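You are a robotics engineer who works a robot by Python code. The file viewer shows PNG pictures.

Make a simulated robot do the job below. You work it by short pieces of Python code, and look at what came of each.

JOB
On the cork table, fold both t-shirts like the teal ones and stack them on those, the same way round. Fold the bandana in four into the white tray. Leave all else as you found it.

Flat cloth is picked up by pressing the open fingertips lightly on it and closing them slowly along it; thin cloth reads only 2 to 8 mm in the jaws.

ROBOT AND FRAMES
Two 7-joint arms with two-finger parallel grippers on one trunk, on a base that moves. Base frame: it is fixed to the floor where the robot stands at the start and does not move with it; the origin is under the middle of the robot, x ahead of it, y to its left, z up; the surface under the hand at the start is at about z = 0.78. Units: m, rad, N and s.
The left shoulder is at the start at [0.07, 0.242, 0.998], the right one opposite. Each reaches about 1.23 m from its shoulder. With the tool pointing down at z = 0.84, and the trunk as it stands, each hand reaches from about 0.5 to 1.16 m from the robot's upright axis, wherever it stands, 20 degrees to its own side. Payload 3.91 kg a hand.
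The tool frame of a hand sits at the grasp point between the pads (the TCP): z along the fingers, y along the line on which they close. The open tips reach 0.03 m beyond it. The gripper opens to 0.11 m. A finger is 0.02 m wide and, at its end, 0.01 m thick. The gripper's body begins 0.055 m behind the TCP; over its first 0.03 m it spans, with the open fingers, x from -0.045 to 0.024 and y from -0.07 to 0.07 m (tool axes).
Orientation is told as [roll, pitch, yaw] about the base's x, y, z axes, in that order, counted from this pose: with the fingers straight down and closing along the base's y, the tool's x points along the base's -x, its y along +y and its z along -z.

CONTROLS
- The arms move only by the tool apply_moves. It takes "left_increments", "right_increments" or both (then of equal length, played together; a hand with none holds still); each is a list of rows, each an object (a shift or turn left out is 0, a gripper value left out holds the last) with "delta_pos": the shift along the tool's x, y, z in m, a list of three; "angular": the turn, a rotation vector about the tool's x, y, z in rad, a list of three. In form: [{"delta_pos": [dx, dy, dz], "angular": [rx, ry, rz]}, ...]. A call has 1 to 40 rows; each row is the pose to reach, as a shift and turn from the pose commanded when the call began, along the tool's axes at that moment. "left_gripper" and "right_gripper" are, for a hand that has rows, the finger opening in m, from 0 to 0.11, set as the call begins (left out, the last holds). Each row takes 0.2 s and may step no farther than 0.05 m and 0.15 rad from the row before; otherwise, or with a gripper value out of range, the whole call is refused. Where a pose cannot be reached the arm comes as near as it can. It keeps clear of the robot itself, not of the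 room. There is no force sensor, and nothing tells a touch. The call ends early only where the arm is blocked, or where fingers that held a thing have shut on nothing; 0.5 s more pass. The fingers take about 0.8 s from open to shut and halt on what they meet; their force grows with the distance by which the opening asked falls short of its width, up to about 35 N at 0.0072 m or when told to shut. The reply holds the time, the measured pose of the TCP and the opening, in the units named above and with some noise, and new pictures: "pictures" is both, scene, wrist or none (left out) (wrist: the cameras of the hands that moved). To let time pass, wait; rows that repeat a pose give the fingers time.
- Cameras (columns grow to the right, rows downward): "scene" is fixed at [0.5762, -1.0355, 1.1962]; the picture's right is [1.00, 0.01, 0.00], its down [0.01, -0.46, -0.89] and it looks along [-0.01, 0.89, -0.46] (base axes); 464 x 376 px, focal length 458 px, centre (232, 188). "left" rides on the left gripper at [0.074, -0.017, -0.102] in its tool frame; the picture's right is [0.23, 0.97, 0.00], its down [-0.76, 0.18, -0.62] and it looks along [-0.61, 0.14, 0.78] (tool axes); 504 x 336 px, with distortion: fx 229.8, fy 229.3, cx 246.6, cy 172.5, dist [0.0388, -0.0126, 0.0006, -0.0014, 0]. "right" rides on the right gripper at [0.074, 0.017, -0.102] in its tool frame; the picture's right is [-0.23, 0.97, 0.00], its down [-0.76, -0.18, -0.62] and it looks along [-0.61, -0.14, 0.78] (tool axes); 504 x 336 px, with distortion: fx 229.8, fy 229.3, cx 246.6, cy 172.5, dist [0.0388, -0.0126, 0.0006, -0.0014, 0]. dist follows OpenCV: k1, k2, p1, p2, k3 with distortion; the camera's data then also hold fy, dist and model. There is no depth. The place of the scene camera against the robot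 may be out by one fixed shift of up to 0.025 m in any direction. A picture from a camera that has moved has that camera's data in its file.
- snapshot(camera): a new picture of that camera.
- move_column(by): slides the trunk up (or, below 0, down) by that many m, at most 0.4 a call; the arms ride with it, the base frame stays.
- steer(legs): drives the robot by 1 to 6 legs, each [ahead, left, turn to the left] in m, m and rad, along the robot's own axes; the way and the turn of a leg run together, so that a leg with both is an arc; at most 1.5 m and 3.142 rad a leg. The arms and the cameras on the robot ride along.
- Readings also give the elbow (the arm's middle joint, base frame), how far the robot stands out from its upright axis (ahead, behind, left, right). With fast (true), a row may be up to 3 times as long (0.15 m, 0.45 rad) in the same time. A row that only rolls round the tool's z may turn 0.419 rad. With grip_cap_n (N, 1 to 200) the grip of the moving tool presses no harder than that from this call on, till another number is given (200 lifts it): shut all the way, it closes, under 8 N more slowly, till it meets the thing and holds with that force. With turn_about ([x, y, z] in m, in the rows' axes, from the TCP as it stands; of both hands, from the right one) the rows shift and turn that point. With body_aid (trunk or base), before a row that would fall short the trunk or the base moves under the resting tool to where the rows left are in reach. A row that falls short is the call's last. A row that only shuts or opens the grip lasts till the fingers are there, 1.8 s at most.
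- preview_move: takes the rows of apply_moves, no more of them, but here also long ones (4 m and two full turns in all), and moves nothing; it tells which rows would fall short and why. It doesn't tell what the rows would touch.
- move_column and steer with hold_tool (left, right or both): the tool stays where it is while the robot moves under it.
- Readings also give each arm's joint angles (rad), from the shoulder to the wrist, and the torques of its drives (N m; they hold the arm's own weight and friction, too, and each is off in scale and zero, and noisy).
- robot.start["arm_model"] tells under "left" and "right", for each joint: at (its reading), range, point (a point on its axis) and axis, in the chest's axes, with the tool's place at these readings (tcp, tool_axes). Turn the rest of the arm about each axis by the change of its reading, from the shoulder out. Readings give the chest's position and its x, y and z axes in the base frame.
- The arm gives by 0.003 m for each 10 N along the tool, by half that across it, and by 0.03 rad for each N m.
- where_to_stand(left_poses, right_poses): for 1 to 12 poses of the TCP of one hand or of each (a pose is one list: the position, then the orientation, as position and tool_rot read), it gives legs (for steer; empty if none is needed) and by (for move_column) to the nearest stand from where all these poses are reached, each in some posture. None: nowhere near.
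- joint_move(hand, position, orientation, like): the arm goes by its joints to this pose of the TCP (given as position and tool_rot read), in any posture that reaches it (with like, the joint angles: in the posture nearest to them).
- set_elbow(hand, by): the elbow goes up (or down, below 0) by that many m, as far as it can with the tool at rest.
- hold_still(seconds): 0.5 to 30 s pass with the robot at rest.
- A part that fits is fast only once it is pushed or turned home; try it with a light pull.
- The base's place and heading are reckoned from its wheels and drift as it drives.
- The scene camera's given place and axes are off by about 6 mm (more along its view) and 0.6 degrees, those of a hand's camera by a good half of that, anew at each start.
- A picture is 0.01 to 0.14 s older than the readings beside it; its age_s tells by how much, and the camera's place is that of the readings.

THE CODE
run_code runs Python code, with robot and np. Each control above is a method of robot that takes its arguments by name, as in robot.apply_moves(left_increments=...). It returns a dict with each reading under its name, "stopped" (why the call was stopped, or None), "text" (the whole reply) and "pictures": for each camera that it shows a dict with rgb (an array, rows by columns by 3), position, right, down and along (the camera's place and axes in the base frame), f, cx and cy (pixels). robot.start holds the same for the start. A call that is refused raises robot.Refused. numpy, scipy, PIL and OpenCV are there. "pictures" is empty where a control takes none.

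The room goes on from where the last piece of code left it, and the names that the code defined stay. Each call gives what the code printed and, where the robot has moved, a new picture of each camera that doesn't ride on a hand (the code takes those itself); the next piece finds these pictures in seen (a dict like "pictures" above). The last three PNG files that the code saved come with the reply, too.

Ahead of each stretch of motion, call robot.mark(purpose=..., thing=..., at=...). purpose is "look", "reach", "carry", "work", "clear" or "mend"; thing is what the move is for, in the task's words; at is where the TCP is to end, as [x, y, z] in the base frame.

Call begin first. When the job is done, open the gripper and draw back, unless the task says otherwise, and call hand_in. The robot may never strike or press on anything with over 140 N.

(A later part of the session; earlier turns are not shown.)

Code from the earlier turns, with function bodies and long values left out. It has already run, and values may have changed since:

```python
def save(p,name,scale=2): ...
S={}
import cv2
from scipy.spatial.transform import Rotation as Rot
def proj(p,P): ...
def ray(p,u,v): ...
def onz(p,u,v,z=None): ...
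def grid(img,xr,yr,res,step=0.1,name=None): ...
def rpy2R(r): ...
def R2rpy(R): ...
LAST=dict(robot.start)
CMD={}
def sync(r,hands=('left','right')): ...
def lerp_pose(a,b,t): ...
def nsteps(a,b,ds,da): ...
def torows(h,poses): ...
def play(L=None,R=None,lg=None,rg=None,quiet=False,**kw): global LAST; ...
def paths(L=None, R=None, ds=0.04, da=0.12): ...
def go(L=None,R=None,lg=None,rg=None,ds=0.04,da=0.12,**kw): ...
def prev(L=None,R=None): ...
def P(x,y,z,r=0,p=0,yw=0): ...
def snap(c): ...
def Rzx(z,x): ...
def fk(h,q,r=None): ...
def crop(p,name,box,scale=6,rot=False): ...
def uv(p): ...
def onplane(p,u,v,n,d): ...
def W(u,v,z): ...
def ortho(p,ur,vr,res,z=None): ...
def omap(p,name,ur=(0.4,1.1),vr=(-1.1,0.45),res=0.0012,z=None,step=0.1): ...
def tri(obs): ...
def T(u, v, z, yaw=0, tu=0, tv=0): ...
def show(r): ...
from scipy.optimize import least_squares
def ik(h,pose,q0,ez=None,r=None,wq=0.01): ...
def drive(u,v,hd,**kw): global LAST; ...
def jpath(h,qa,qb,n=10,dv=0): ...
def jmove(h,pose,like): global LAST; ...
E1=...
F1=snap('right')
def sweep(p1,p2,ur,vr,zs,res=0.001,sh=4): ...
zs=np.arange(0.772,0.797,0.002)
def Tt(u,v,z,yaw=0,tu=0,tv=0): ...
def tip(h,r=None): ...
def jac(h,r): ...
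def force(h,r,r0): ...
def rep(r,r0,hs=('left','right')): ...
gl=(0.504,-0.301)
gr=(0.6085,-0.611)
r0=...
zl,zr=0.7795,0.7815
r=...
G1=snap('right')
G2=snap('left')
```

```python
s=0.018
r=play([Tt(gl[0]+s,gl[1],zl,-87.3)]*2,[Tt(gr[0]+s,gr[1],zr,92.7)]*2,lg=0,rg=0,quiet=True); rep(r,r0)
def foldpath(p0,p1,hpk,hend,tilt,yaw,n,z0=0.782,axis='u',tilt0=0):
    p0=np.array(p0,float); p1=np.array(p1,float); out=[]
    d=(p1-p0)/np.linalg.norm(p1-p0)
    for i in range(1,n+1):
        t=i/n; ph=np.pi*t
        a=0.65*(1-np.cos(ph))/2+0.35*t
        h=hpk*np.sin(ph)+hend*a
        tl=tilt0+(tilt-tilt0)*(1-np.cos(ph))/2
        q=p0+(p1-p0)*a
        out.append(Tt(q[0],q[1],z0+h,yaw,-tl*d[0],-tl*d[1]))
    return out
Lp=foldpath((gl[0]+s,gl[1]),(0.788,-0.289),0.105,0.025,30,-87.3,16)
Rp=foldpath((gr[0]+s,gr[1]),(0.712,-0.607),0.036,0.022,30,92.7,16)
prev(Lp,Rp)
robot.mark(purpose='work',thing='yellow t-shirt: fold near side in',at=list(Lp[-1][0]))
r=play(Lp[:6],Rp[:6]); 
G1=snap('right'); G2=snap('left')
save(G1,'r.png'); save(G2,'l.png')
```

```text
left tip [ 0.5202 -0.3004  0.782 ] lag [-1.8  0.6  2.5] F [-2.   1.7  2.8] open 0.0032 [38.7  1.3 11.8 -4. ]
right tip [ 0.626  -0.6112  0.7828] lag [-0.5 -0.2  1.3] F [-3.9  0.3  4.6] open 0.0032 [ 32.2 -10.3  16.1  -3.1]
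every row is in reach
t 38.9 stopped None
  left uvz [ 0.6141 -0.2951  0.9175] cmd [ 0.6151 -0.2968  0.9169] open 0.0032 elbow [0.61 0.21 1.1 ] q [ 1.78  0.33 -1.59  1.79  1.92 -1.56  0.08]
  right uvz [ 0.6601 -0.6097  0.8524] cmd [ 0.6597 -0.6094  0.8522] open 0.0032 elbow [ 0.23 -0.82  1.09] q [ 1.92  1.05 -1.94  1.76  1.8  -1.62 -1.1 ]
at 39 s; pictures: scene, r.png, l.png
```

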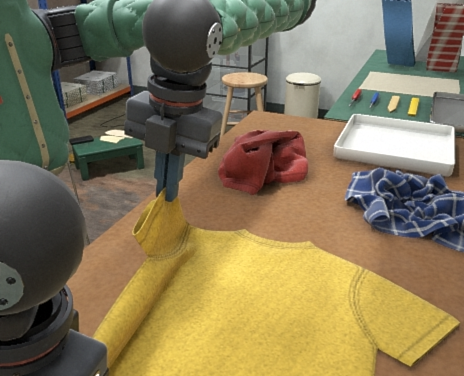

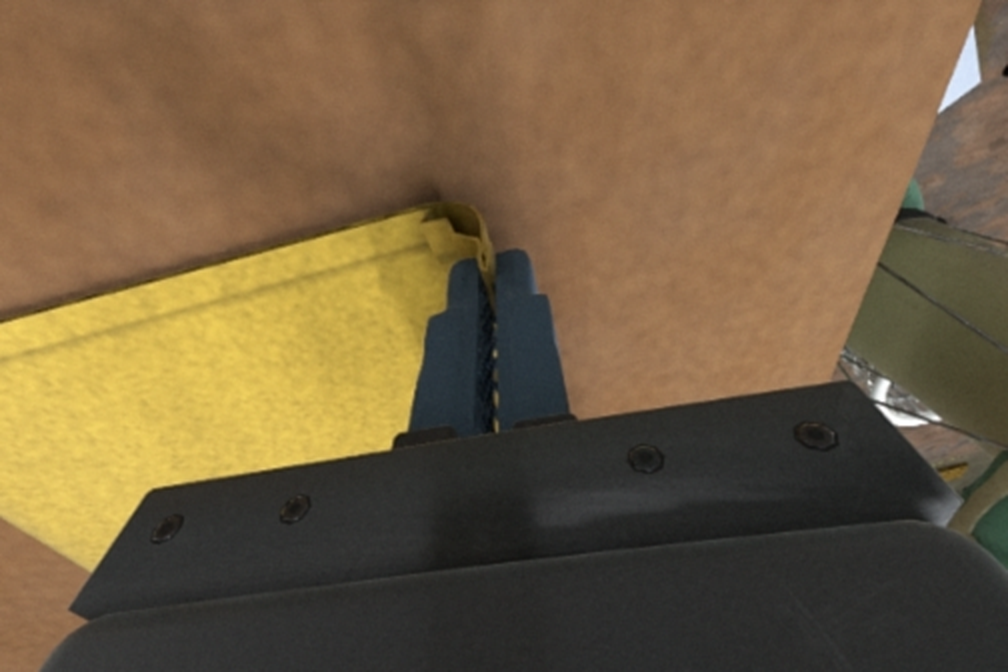

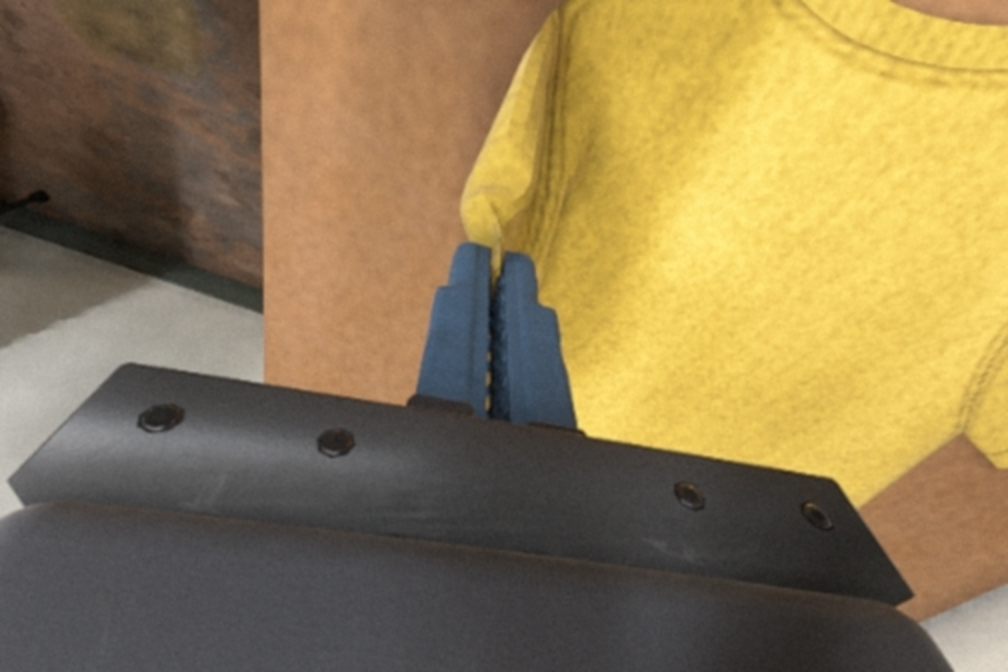

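```python
r=play(Lp[6:],Rp[6:]); 
G1=snap('right'); G2=snap('left'); SC=snap('scene')
omap(G1,'o1.png',ur=(0.5,1.0),vr=(-0.75,-0.25),res=0.0006,step=0.05,z=0.79)
omap(G2,'o2.png',ur=(0.5,1.0),vr=(-0.6,-0.1),res=0.0006,step=0.05,z=0.79)
save(SC,'s.png')
```

```text
t 41.5 stopped None
  left uvz [ 0.8019 -0.2871  0.8338] cmd [ 0.803  -0.2883  0.833 ] open 0.0032 elbow [0.63 0.15 1.01] q [ 1.6   0.22 -1.6   1.18  2.08 -1.76 -0.38]
  right uvz [ 0.7273 -0.607   0.8303] cmd [ 0.727  -0.6063  0.83  ] open 0.0032 elbow [ 0.34 -0.75  1.09] q [ 1.85  0.81 -2.    1.41  1.97 -1.87 -1.22]
at 42 s; pictures: scene, o1.png, o2.png, s.png
```

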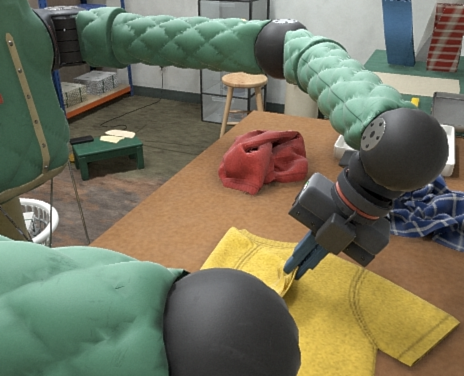

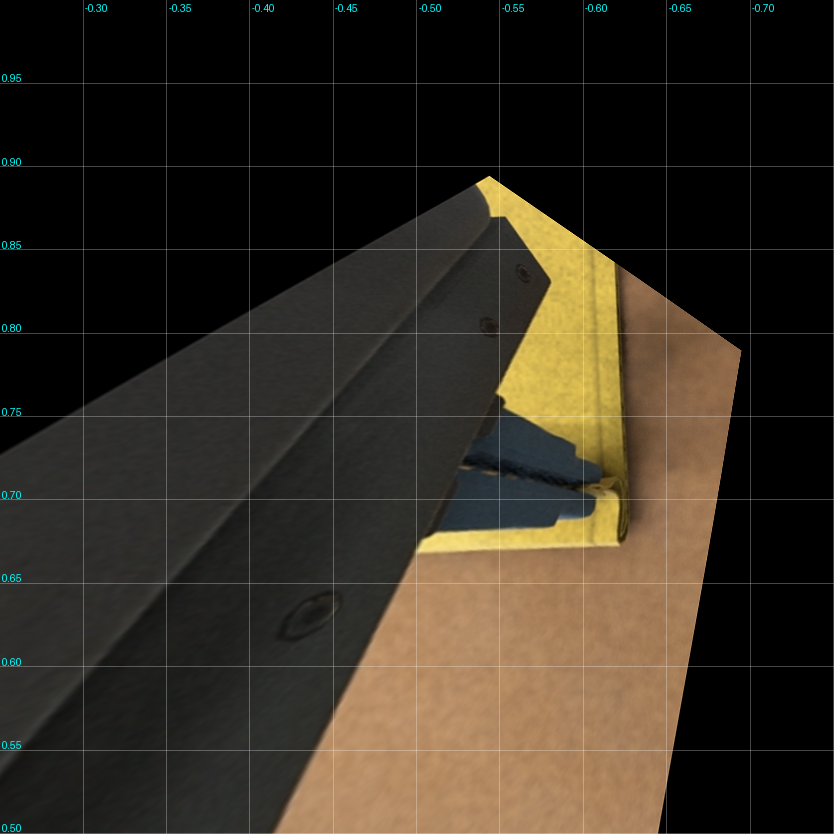

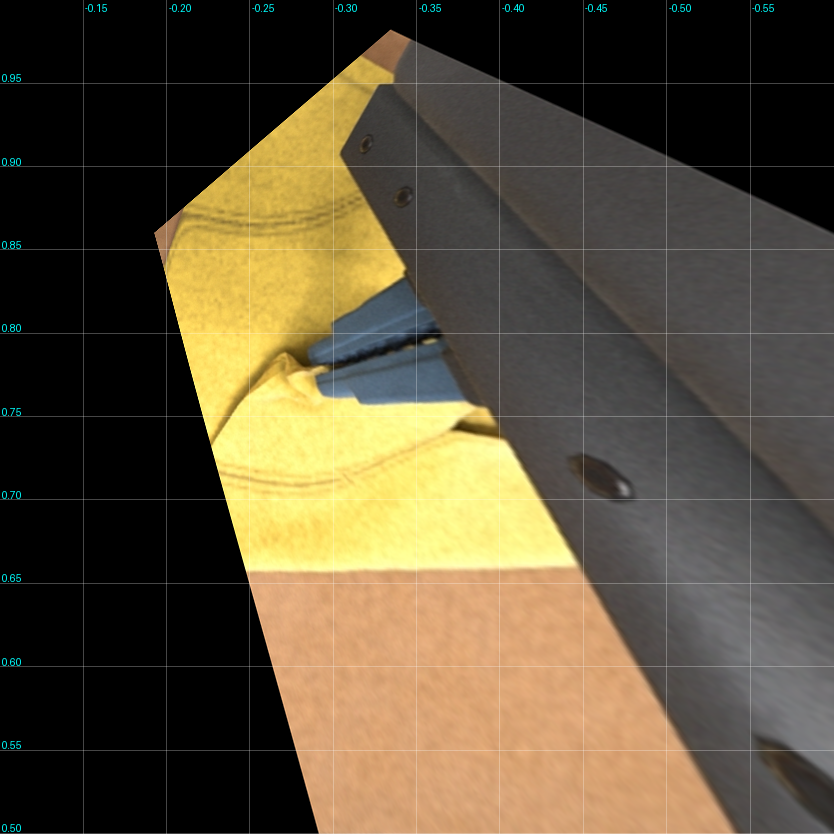

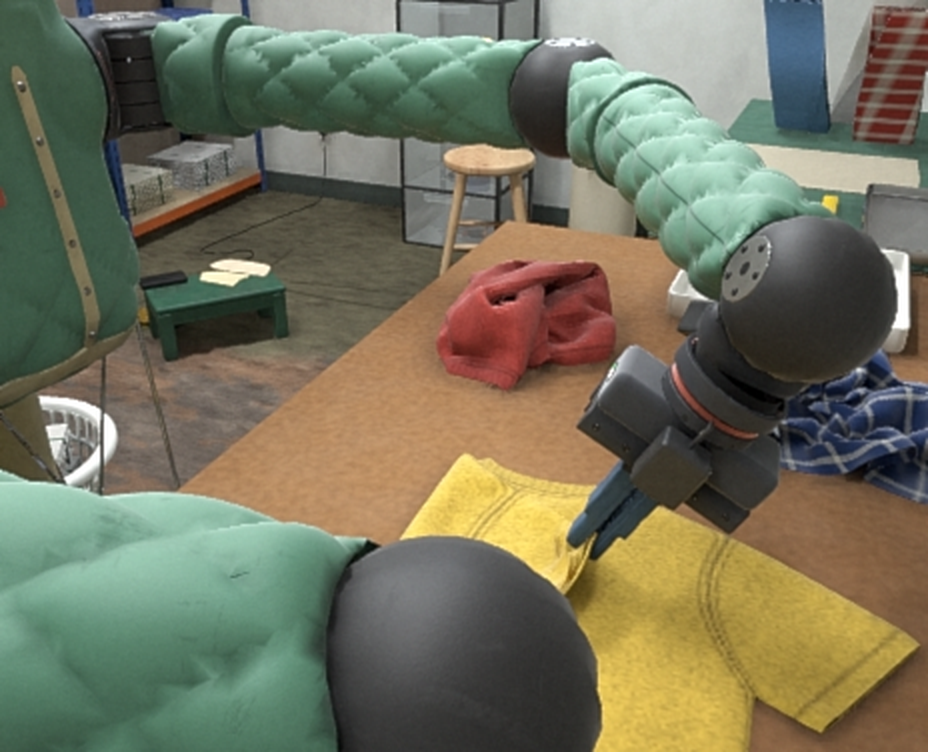

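```python
robot.mark(purpose='clear',thing='yellow t-shirt',at=list(W(0.84,-0.285,0.88)))
r=play([Tt(0.790,-0.289,0.809,-87.3,-30)]*2+[Tt(0.805,-0.288,0.815,-87.3,-30),Tt(0.825,-0.287,0.828,-87.3,-28),Tt(0.845,-0.286,0.85,-87.3,-22)],
       [Tt(0.714,-0.607,0.806,92.7,-30)]*2+[Tt(0.729,-0.606,0.812,92.7,-30),Tt(0.749,-0.606,0.825,92.7,-28),Tt(0.772,-0.606,0.85,92.7,-22)],lg=0.03,rg=0.03,quiet=True)
robot.mark(purpose='reach',thing='yellow t-shirt far sleeve and hem corner',at=list(W(0.96,-0.275,0.89)))
l,r_=paths([Tt(0.88,-0.28,0.89,-55,-8),Tt(0.955,-0.275,0.86,0,8)],[Tt(0.83,-0.61,0.88,92.7,-8),Tt(0.905,-0.61,0.86,92.7)],da=0.14)
prev(l,r_)
play(l,r_,lg=0.045,rg=0.045)
G1=snap('right'); G2=snap('left'); SC=snap('scene')
omap(G1,'o1.png',ur=(0.6,1.1),vr=(-0.75,-0.25),res=0.0006,step=0.02,z=0.785)
omap(G2,'o2.png',ur=(0.6,1.1),vr=(-0.6,-0.1),res=0.0006,step=0.02,z=0.785)
save(SC,'s.png')
```

```text
every row is in reach
t 47.3 stopped None
  left uvz [ 0.9494 -0.2738  0.8916] cmd [ 0.9508 -0.275   0.8897] open 0.0451 elbow [0.61 0.13 1.12] q [ 1.81  0.18 -1.82  1.09  1.74 -1.42  1.03]
  right uvz [ 0.9052 -0.6098  0.8895] cmd [ 0.905 -0.61   0.89 ] open 0.0451 elbow [ 0.4 -0.7  1.1] q [ 1.83  0.66 -1.88  1.1   1.81 -1.52 -1.36]
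at 47 s; pictures: scene, o1.png, o2.png, s.png
```

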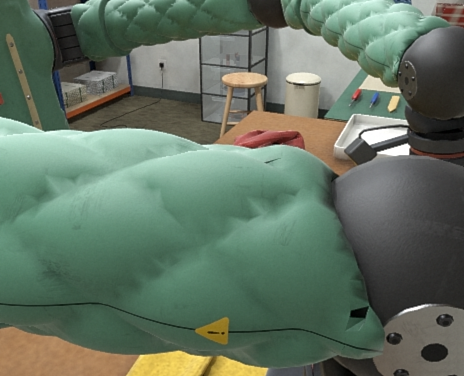

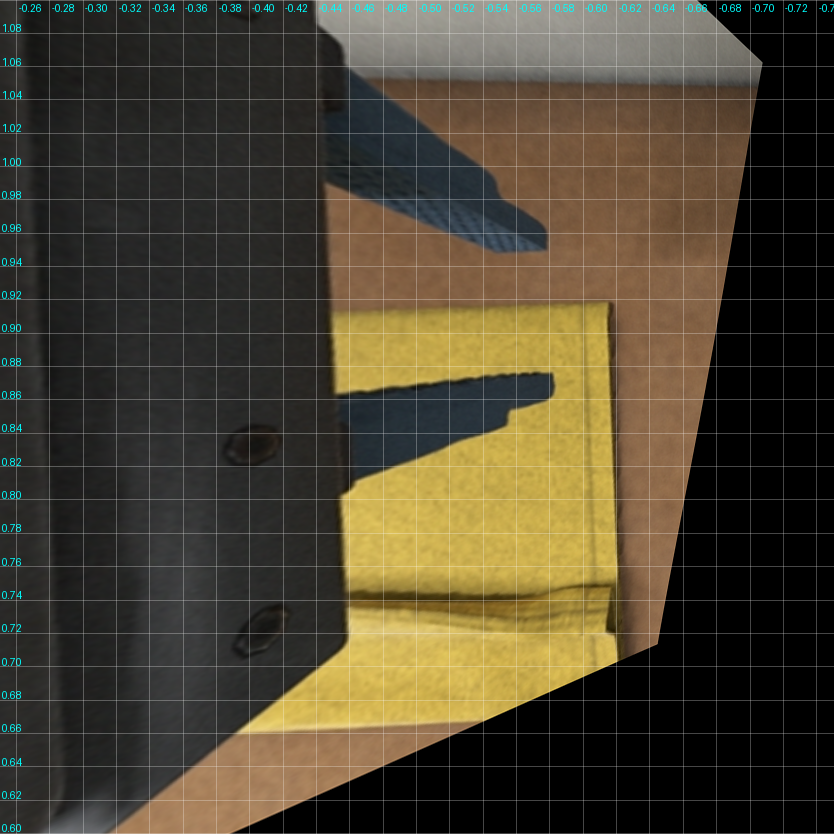

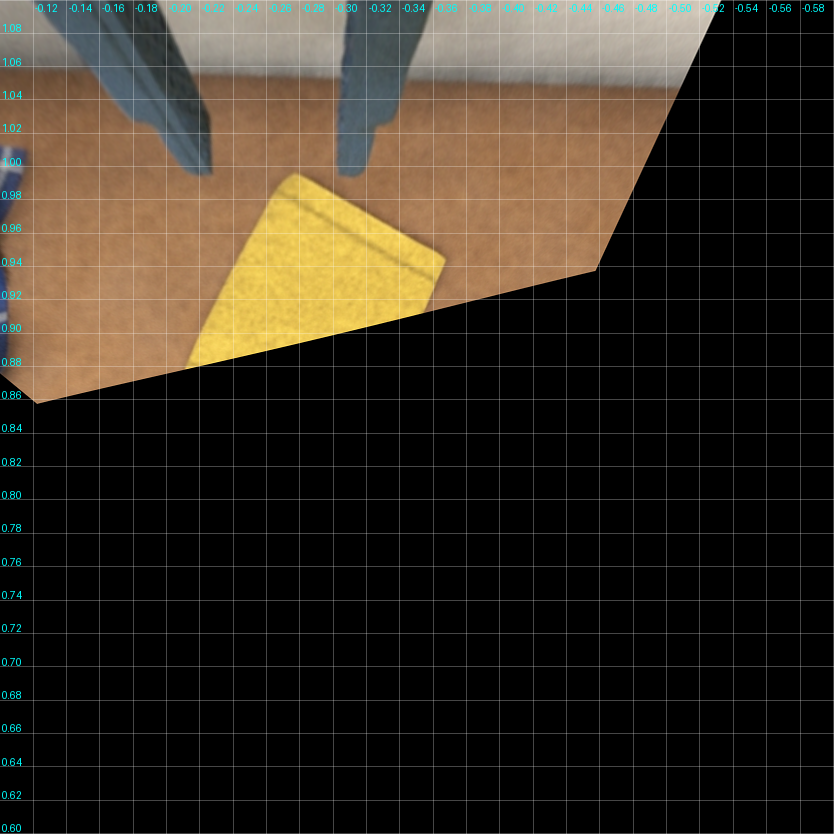

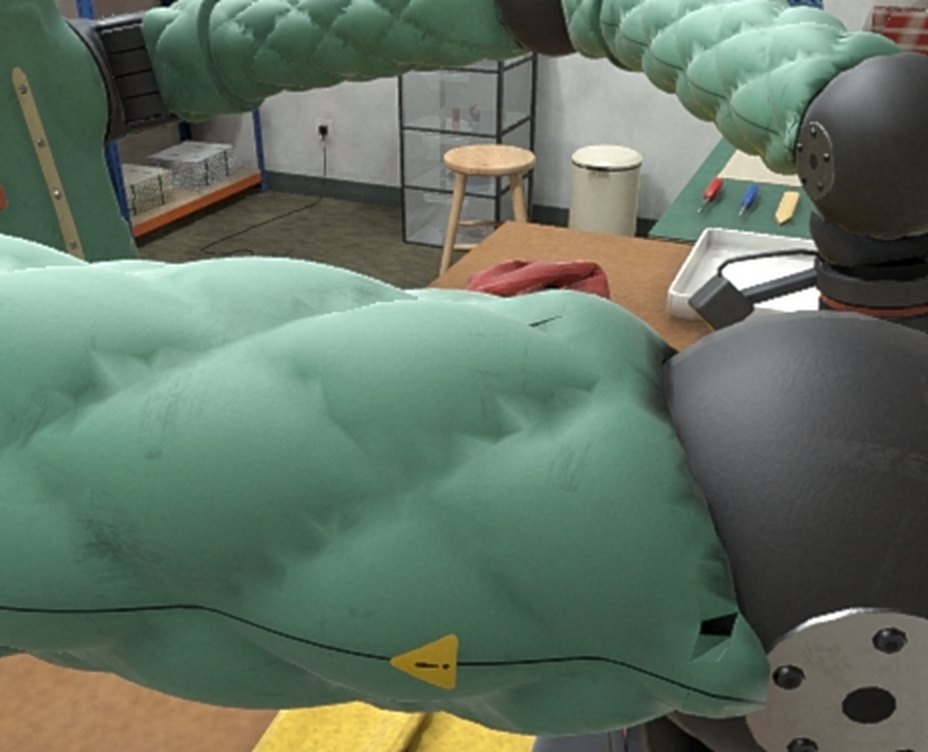

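```python
gl=(0.966,-0.274); gr=(0.8985,-0.601)
r0=go([Tt(*gl,0.81,0),Tt(*gl,0.789,0)],[Tt(*gr,0.81,92.7),Tt(*gr,0.789,92.7)],ds=[0.03,0.012],quiet=True)
rep(r0,r0)
zl,zr=0.7795,0.781
r=go([Tt(*gl,zl,0)],[Tt(*gr,zr,92.7)],ds=0.006,quiet=True); rep(r,r0)
G1=snap('right'); G2=snap('left')
crop(G1,'r.png',(150,60,360,200),5); crop(G2,'l.png',(150,60,360,200),5)
```

```text
left tip [ 0.9651 -0.2728  0.7909] lag [-0.9  1.2  1.9] F [ 0.  0. -0.] open 0.0451 [54.9  1.3 10.8 -4.6]
right tip [ 0.8988 -0.6005  0.7887] lag [ 0.3  0.5 -0.3] F [ 0.  0. -0.] open 0.0451 [55.6 -2.9 16.4 -4.5]
left tip [ 0.9651 -0.2728  0.7824] lag [-0.9  1.2  2.9] F [-0.3  0.3  2.5] open 0.0451 [52.8  1.   9.5 -4.4]
right tip [ 0.8984 -0.6008  0.783 ] lag [-0.1  0.2  2. ] F [-1.3 -0.   5.2] open 0.0451 [50.8 -2.9 14.9 -4.1]
at 50 s; pictures: scene, r.png, l.png
```

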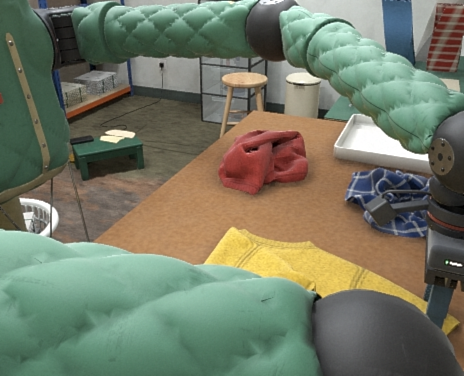

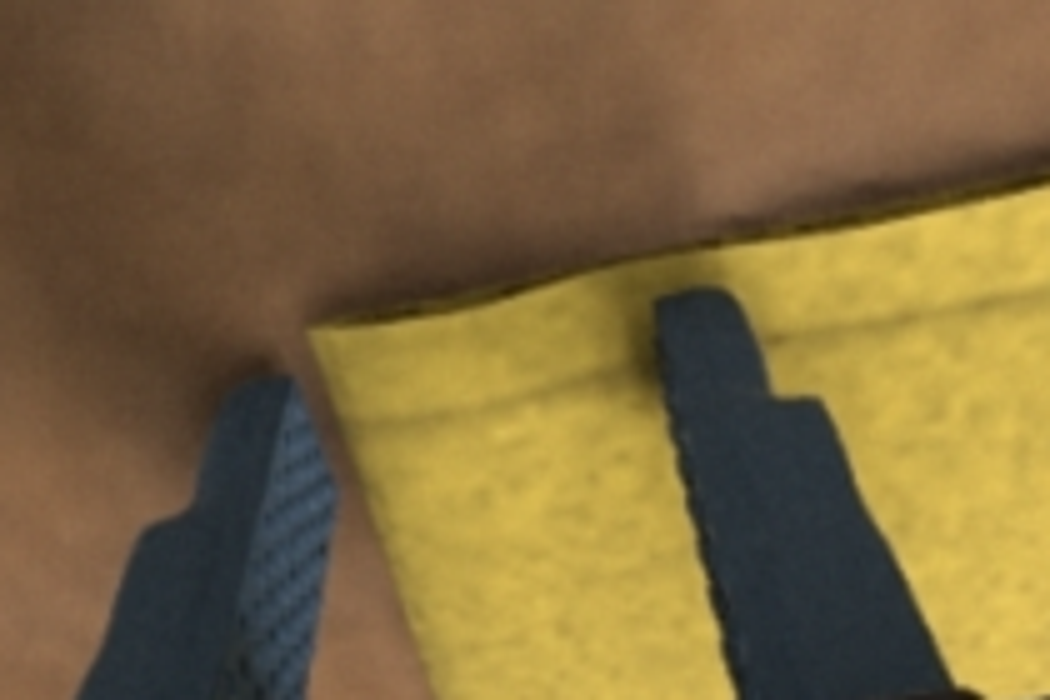

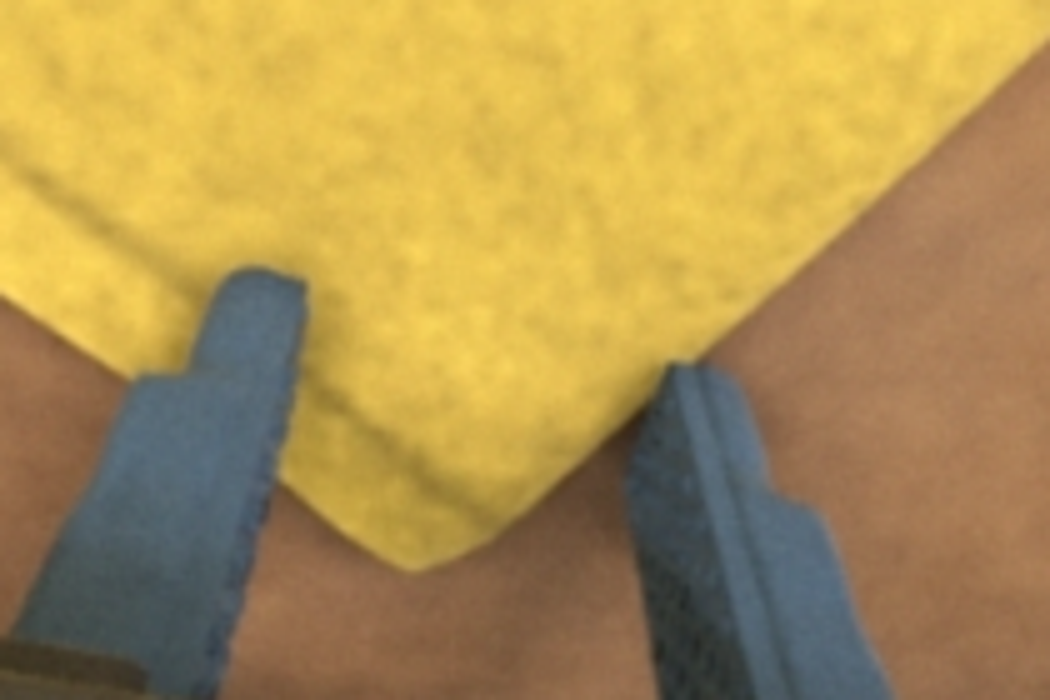

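```python
zl=0.779
for op in (0.03,0.016):
    s=(0.045-op)/2*0.85
    r=go([Tt(gl[0],gl[1]-s*0.6,zl,0)],[Tt(gr[0]-s,gr[1],zr,92.7)],lg=op,rg=op,quiet=True)
s=0.018
r=play([Tt(gl[0],gl[1]-s*0.6,zl,0)]*2,[Tt(gr[0]-s,gr[1],zr,92.7)]*2,lg=0,rg=0,quiet=True); rep(r,r0)
Lp=foldpath((gl[0],gl[1]-s*0.6),(0.700,-0.300),0.105,0.033,35,0,16)
Rp=foldpath((gr[0]-s,gr[1]),(0.813,-0.604),0.033,0.022,32,92.7,16)
prev(Lp,Rp)
robot.mark(purpose='work',thing='yellow t-shirt: fold far side in',at=list(Lp[-1][0]))
if r['left_opening']>0.0015 and r['right_opening']>0.0015:
    r=play(Lp,Rp)
G1=snap('right'); G2=snap('left'); SC=snap('scene')
omap(G1,'o1.png',ur=(0.5,1.0),vr=(-0.75,-0.25),res=0.0006,step=0.05,z=0.79)
save(G2,'l.png')
save(SC,'s.png')
```

```text
left tip [ 0.9654 -0.2832  0.7821] lag [-0.6  1.6  3.1] F [-2.2  2.6  5.6] open 0.0035 [50.4 -0.3  8.7 -4.1]
right tip [ 0.881 -0.6    0.783] lag [0.5 1.  2. ] F [-2.1 -0.3  7.1] open 0.0046 [49.2 -3.2 14.1 -3.9]
every row is in reach
t 55.9 stopped None
  left uvz [ 0.6815 -0.2996  0.8415] cmd [ 0.6828 -0.301   0.8396] open 0.0035 elbow [0.59 0.16 1.2 ] q [ 1.98  0.22 -1.99  1.93  1.24 -1.33  1.92]
  right uvz [ 0.7968 -0.6038  0.8294] cmd [ 0.7971 -0.6047  0.8294] open 0.0042 elbow [ 0.24 -0.82  1.06] q [ 1.82  1.04 -1.9   1.74  1.37 -0.96 -0.98]
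at 56 s; pictures: scene, o1.png, l.png, s.png
```

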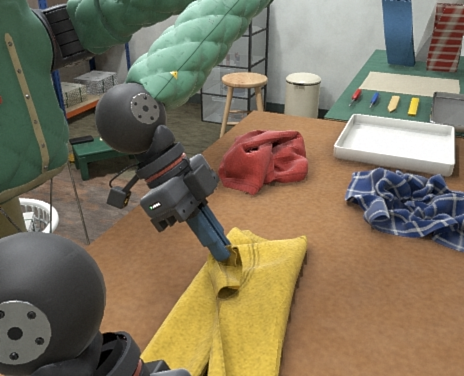

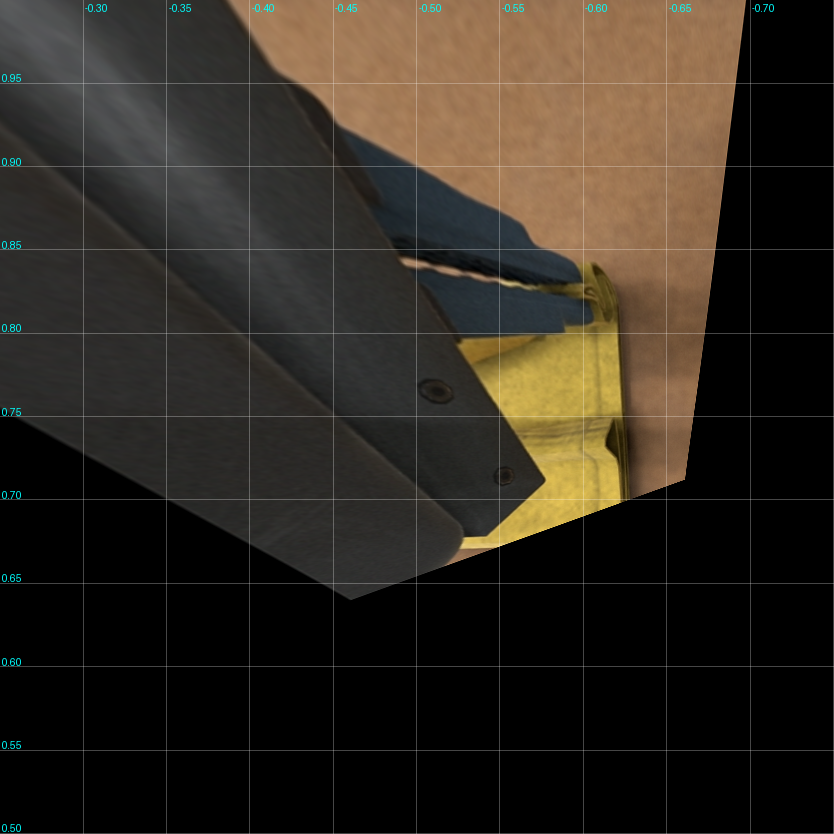

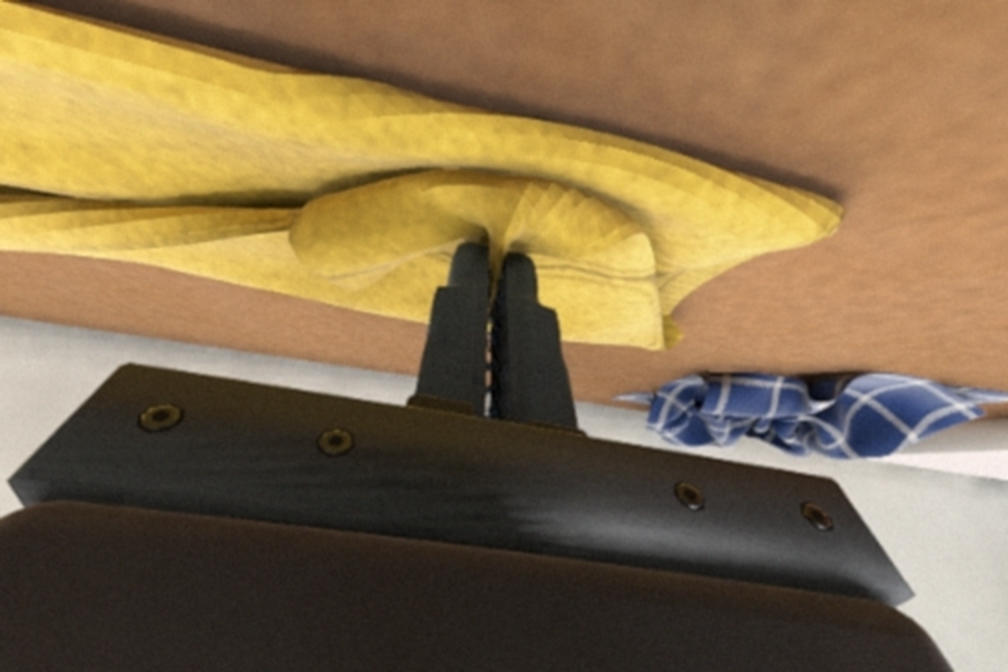

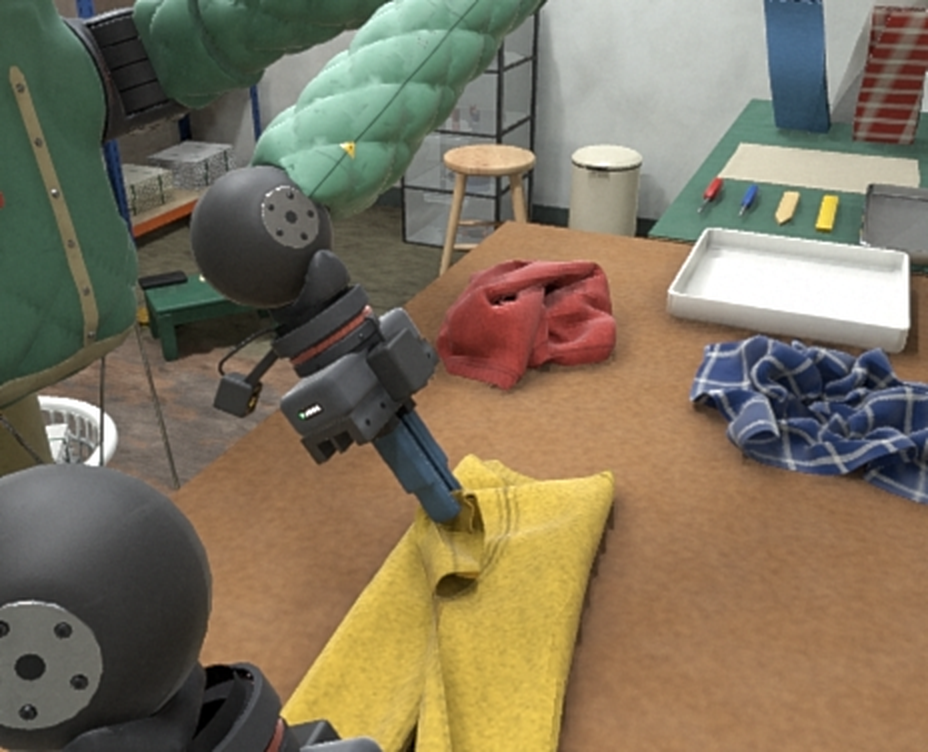

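```python
S0=S['scene']
pts=[((0.482,-0.295,0.785),(100,241)),((0.541,-0.384,0.785),(98,285.5)),((0.995,-0.277,0.785),(464,325)),((0.944,-0.368,0.785),(416.5,366)),((0.68,-0.176,0.785),(249,229.5)),((0.575,-0.365,0.785),(123,285.5))]
def adj(p,x):
    q=dict(p); Rr=Rot.from_rotvec(x[3:6]).as_matrix()
    q['position']=np.array(p['position'])+x[:3]
    for k in ('right','down','along'): q[k]=Rr@np.array(p[k])
    return q
def calib(pts):
    def f(x):
        q=adj(S0,x); e=[]
        for a,b in pts: e+=list(proj(q,W(*a))-b)
        return e+list(x[:3]/0.02)+list(x[3:]/0.012)
    s=least_squares(f,np.zeros(6)); print(s.x.round(4),np.round(s.fun[:-6],1)); return s.x
XS=calib(pts)
def scene(): return adj(snap('scene'),XS)
SC=scene()
omap(SC,'o1.png',ur=(0.55,0.95),vr=(-0.55,-0.05),res=0.0006,step=0.05,z=0.795)
omap(G2,'o2.png',ur=(0.55,0.95),vr=(-0.55,-0.05),res=0.0006,step=0.05,z=0.80)
X,e=tri([(SC,305.5,237),(G2,332,174)]); print(uv(X),e)
X,e=tri([(SC,233,227.5),(G2,421,106)]); print(uv(X),e)
```

```text
[-0.0252 -0.0041 -0.0145  0.0054  0.003  -0.0017] [ 0.4  1.1 -1.8  0.4  0.5 -1.2 -0.6  1.7 -1.4 -0.2  2.8 -1.9]
[ 0.7776417  -0.19048543  0.80353248] [array([ 0. , -0.4]), array([-0.3, -0.4])]
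[ 0.66341788 -0.19910698  0.79547193] [array([-0.4,  1.3]), array([2. , 3.1])]
at 56 s; pictures: o1.png, o2.png
```

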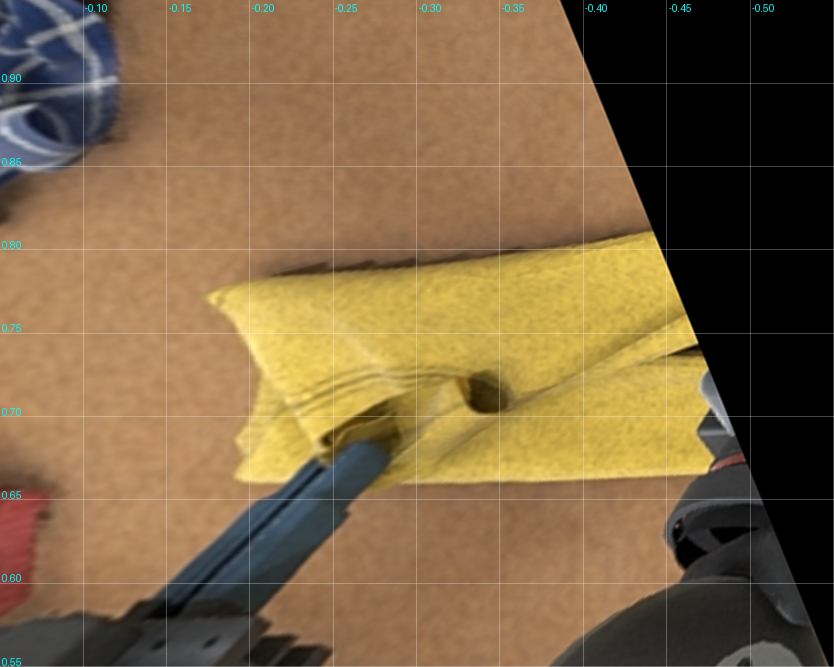

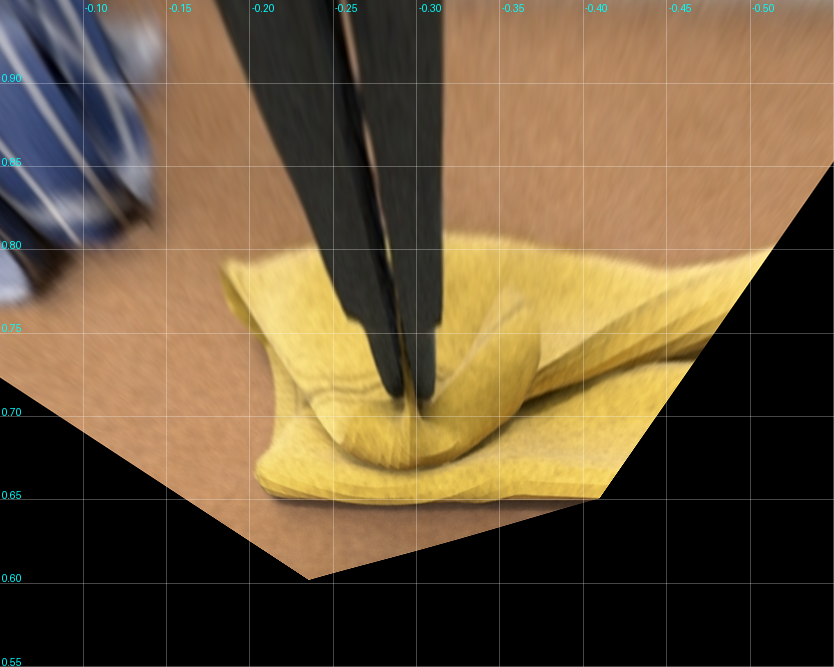

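```python
Lw=[Tt(0.72,-0.298,0.86,-5,28),Tt(0.78,-0.294,0.90,-15,15),Tt(0.85,-0.29,0.905,-35,3),Tt(0.905,-0.288,0.875,-55,0),Tt(0.865,-0.29,0.895,-75,3),Tt(0.815,-0.293,0.89,-85,12)]
l,_=paths(L=Lw,ds=0.025,da=0.14); prev(L=l)
robot.mark(purpose='mend',thing='yellow t-shirt far sleeve',at=list(Lw[-1][0]))
play(L=l)
SC=scene(); G2=snap('left')
save(SC,'s.png'); save(G2,'l.png')
omap(SC,'o1.png',ur=(0.55,0.95),vr=(-0.55,-0.05),res=0.0006,step=0.05,z=0.79)
```

```text
every row is in reach
t 61.1 stopped None
  left uvz [ 0.8065 -0.2917  0.9221] cmd [ 0.8088 -0.293   0.9193] open 0.0035 elbow [0.6  0.19 1.15] q [ 1.88  0.28 -1.78  1.52  1.66 -1.42 -0.12]
  right uvz [ 0.7968 -0.6038  0.8297] cmd [ 0.7971 -0.6047  0.8294] open 0.0042 elbow [ 0.24 -0.82  1.06] q [ 1.82  1.04 -1.9   1.74  1.37 -0.96 -0.98]
at 61 s; pictures: scene, s.png, l.png, o1.png
```

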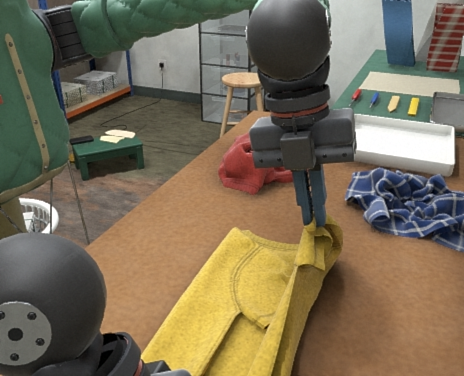

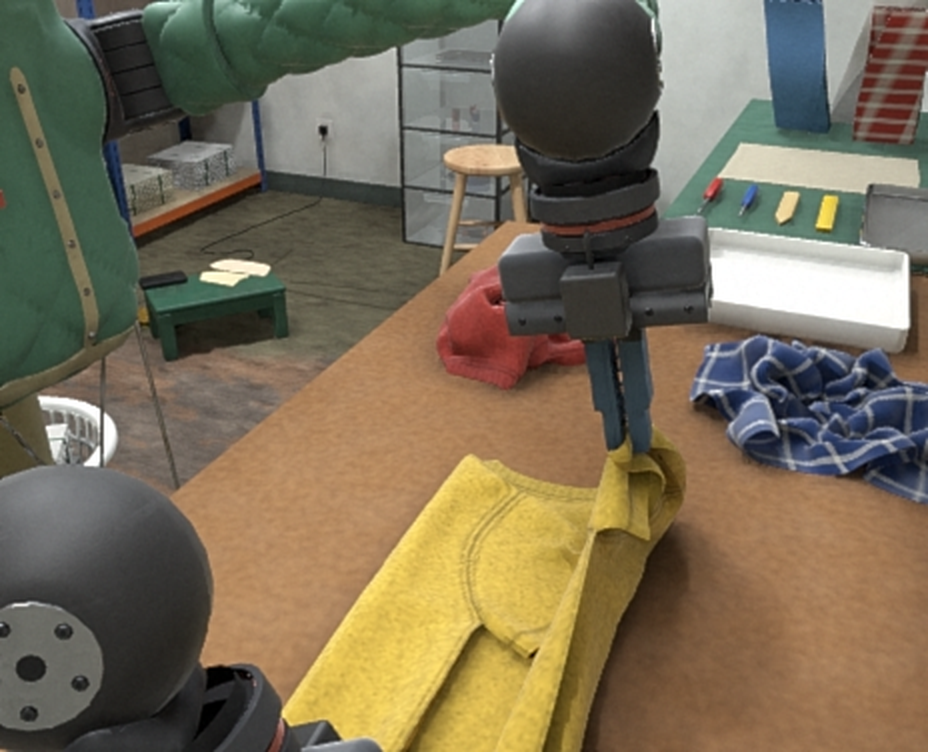

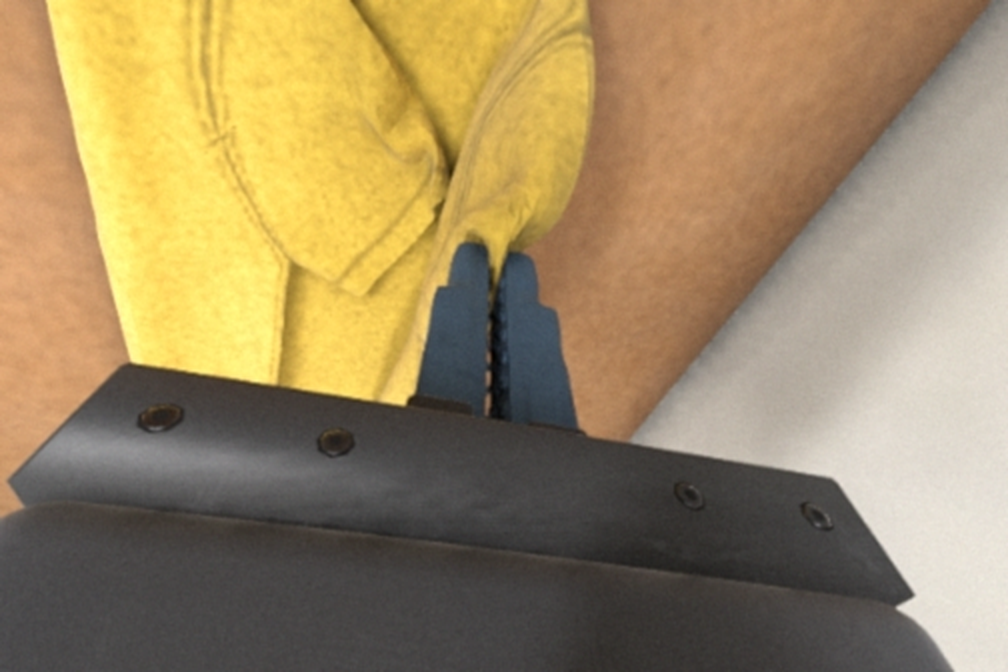

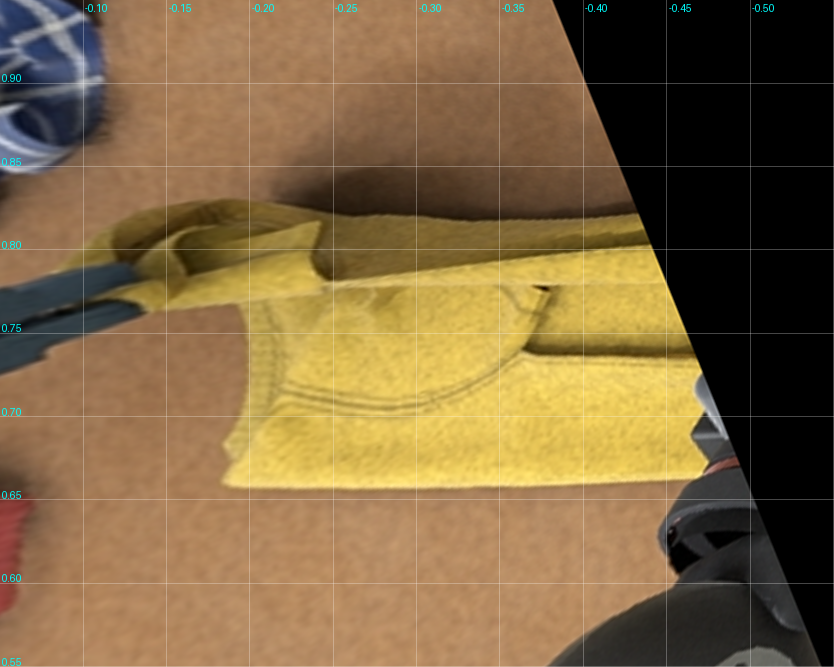

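```python
Lw=[Tt(0.795,-0.294,0.862,-88,18),Tt(0.77,-0.296,0.838,-88,25),Tt(0.745,-0.298,0.818,-88,30)]
l,_=paths(L=Lw,ds=0.018,da=0.1)
robot.mark(purpose='work',thing='yellow t-shirt: fold far side in',at=list(Lw[-1][0]))
play(L=l)
SC=scene(); G2=snap('left')
save(SC,'s.png'); save(G2,'l.png')
omap(SC,'o1.png',ur=(0.55,0.95),vr=(-0.55,-0.05),res=0.0006,step=0.05,z=0.79)
```

```text
t 63.5 stopped None
  left uvz [ 0.7281 -0.297   0.8468] cmd [ 0.73  -0.298  0.844] open 0.0035 elbow [0.6  0.19 1.16] q [ 1.9   0.28 -1.9   1.82  1.28 -1.32  0.21]
  right uvz [ 0.7973 -0.604   0.8294] cmd [ 0.7971 -0.6047  0.8294] open 0.0042 elbow [ 0.24 -0.82  1.06] q [ 1.82  1.04 -1.9   1.74  1.37 -0.96 -0.98]
at 64 s; pictures: scene, s.png, l.png, o1.png
```

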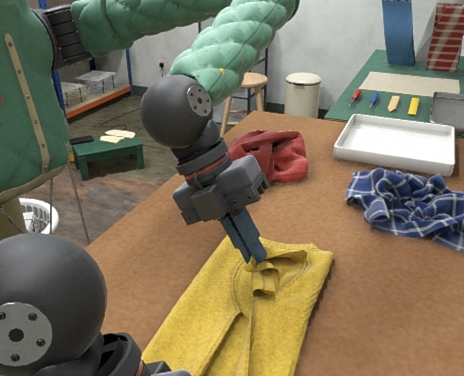

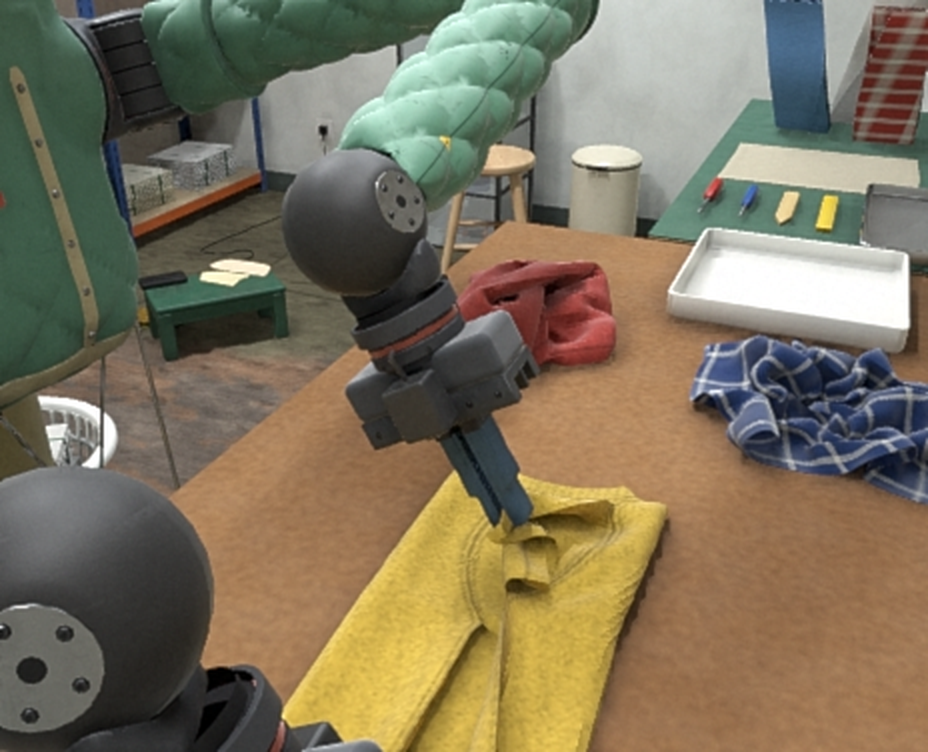

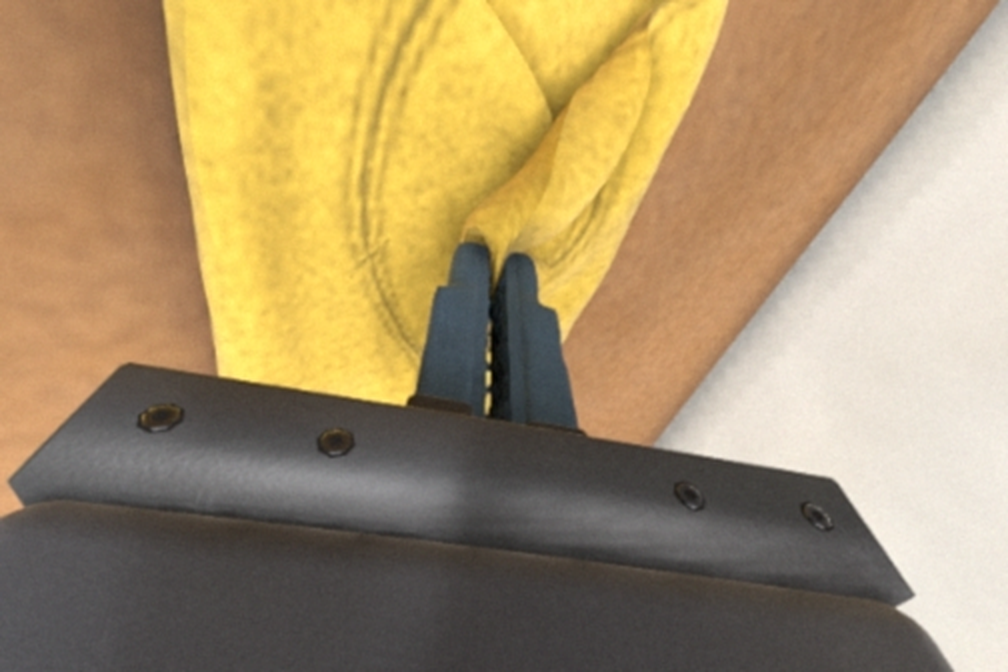

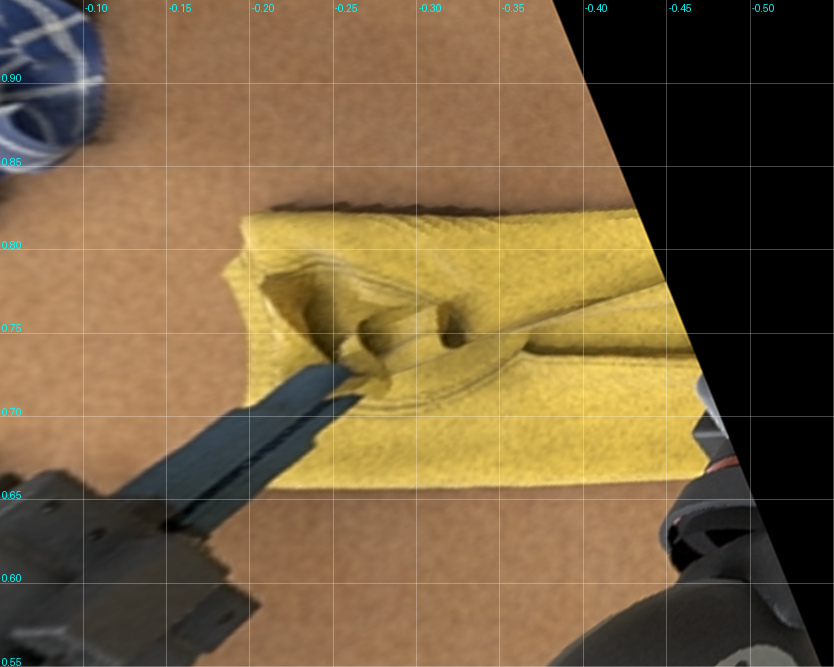

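```python
robot.mark(purpose='clear',thing='yellow t-shirt',at=list(W(0.69,-0.29,0.89)))
r=play([Tt(0.743,-0.298,0.819,-88,30)]*2+[Tt(0.728,-0.298,0.823,-88,30),Tt(0.708,-0.298,0.834,-88,28),Tt(0.69,-0.297,0.86,-88,22)],
       [Tt(0.811,-0.604,0.806,92.7,32)]*2+[Tt(0.796,-0.605,0.812,92.7,32),Tt(0.776,-0.605,0.825,92.7,28),Tt(0.755,-0.605,0.85,92.7,22)],lg=0.03,rg=0.03,quiet=True)
Lw=[Tt(0.73,-0.26,0.91,-120,5),Tt(0.805,-0.20,0.88,-178,-8)]
Rw=[Tt(0.68,-0.52,0.92,55,12),Tt(0.66,-0.22,0.88,2,10)]
l,r_=paths(Lw,Rw,ds=0.045,da=0.14); prev(l,r_)
robot.mark(purpose='reach',thing='yellow t-shirt shoulders',at=list(Lw[-1][0]))
n=len(paths(Lw[:1],Rw[:1],ds=0.045,da=0.14)[0])+1
play(l[:n],r_[:n],lg=0.045,rg=0.045)
SC=scene(); G1=snap('right'); G2=snap('left')
save(SC,'s.png'); 
omap(G1,'o1.png',ur=(0.55,0.95),vr=(-0.7,-0.1),res=0.0006,step=0.05,z=0.79)
omap(G2,'o2.png',ur=(0.55,0.95),vr=(-0.7,-0.1),res=0.0006,step=0.05,z=0.79)
```

```text
every row is in reach
t 67.6 stopped None
  left uvz [ 0.736  -0.2502  0.9378] cmd [ 0.7376 -0.2525  0.9361] open 0.0455 elbow [0.6  0.24 1.15] q [ 1.88  0.39 -1.72  1.68  1.79 -1.49 -0.81]
  right uvz [ 0.6713 -0.4816  0.9446] cmd [ 0.6714 -0.4825  0.9444] open 0.0451 elbow [ 0.24 -0.8   1.13] q [ 2.03  1.   -1.87  1.96  1.68 -1.42 -0.04]
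at 68 s; pictures: scene, s.png, o1.png, o2.png
```

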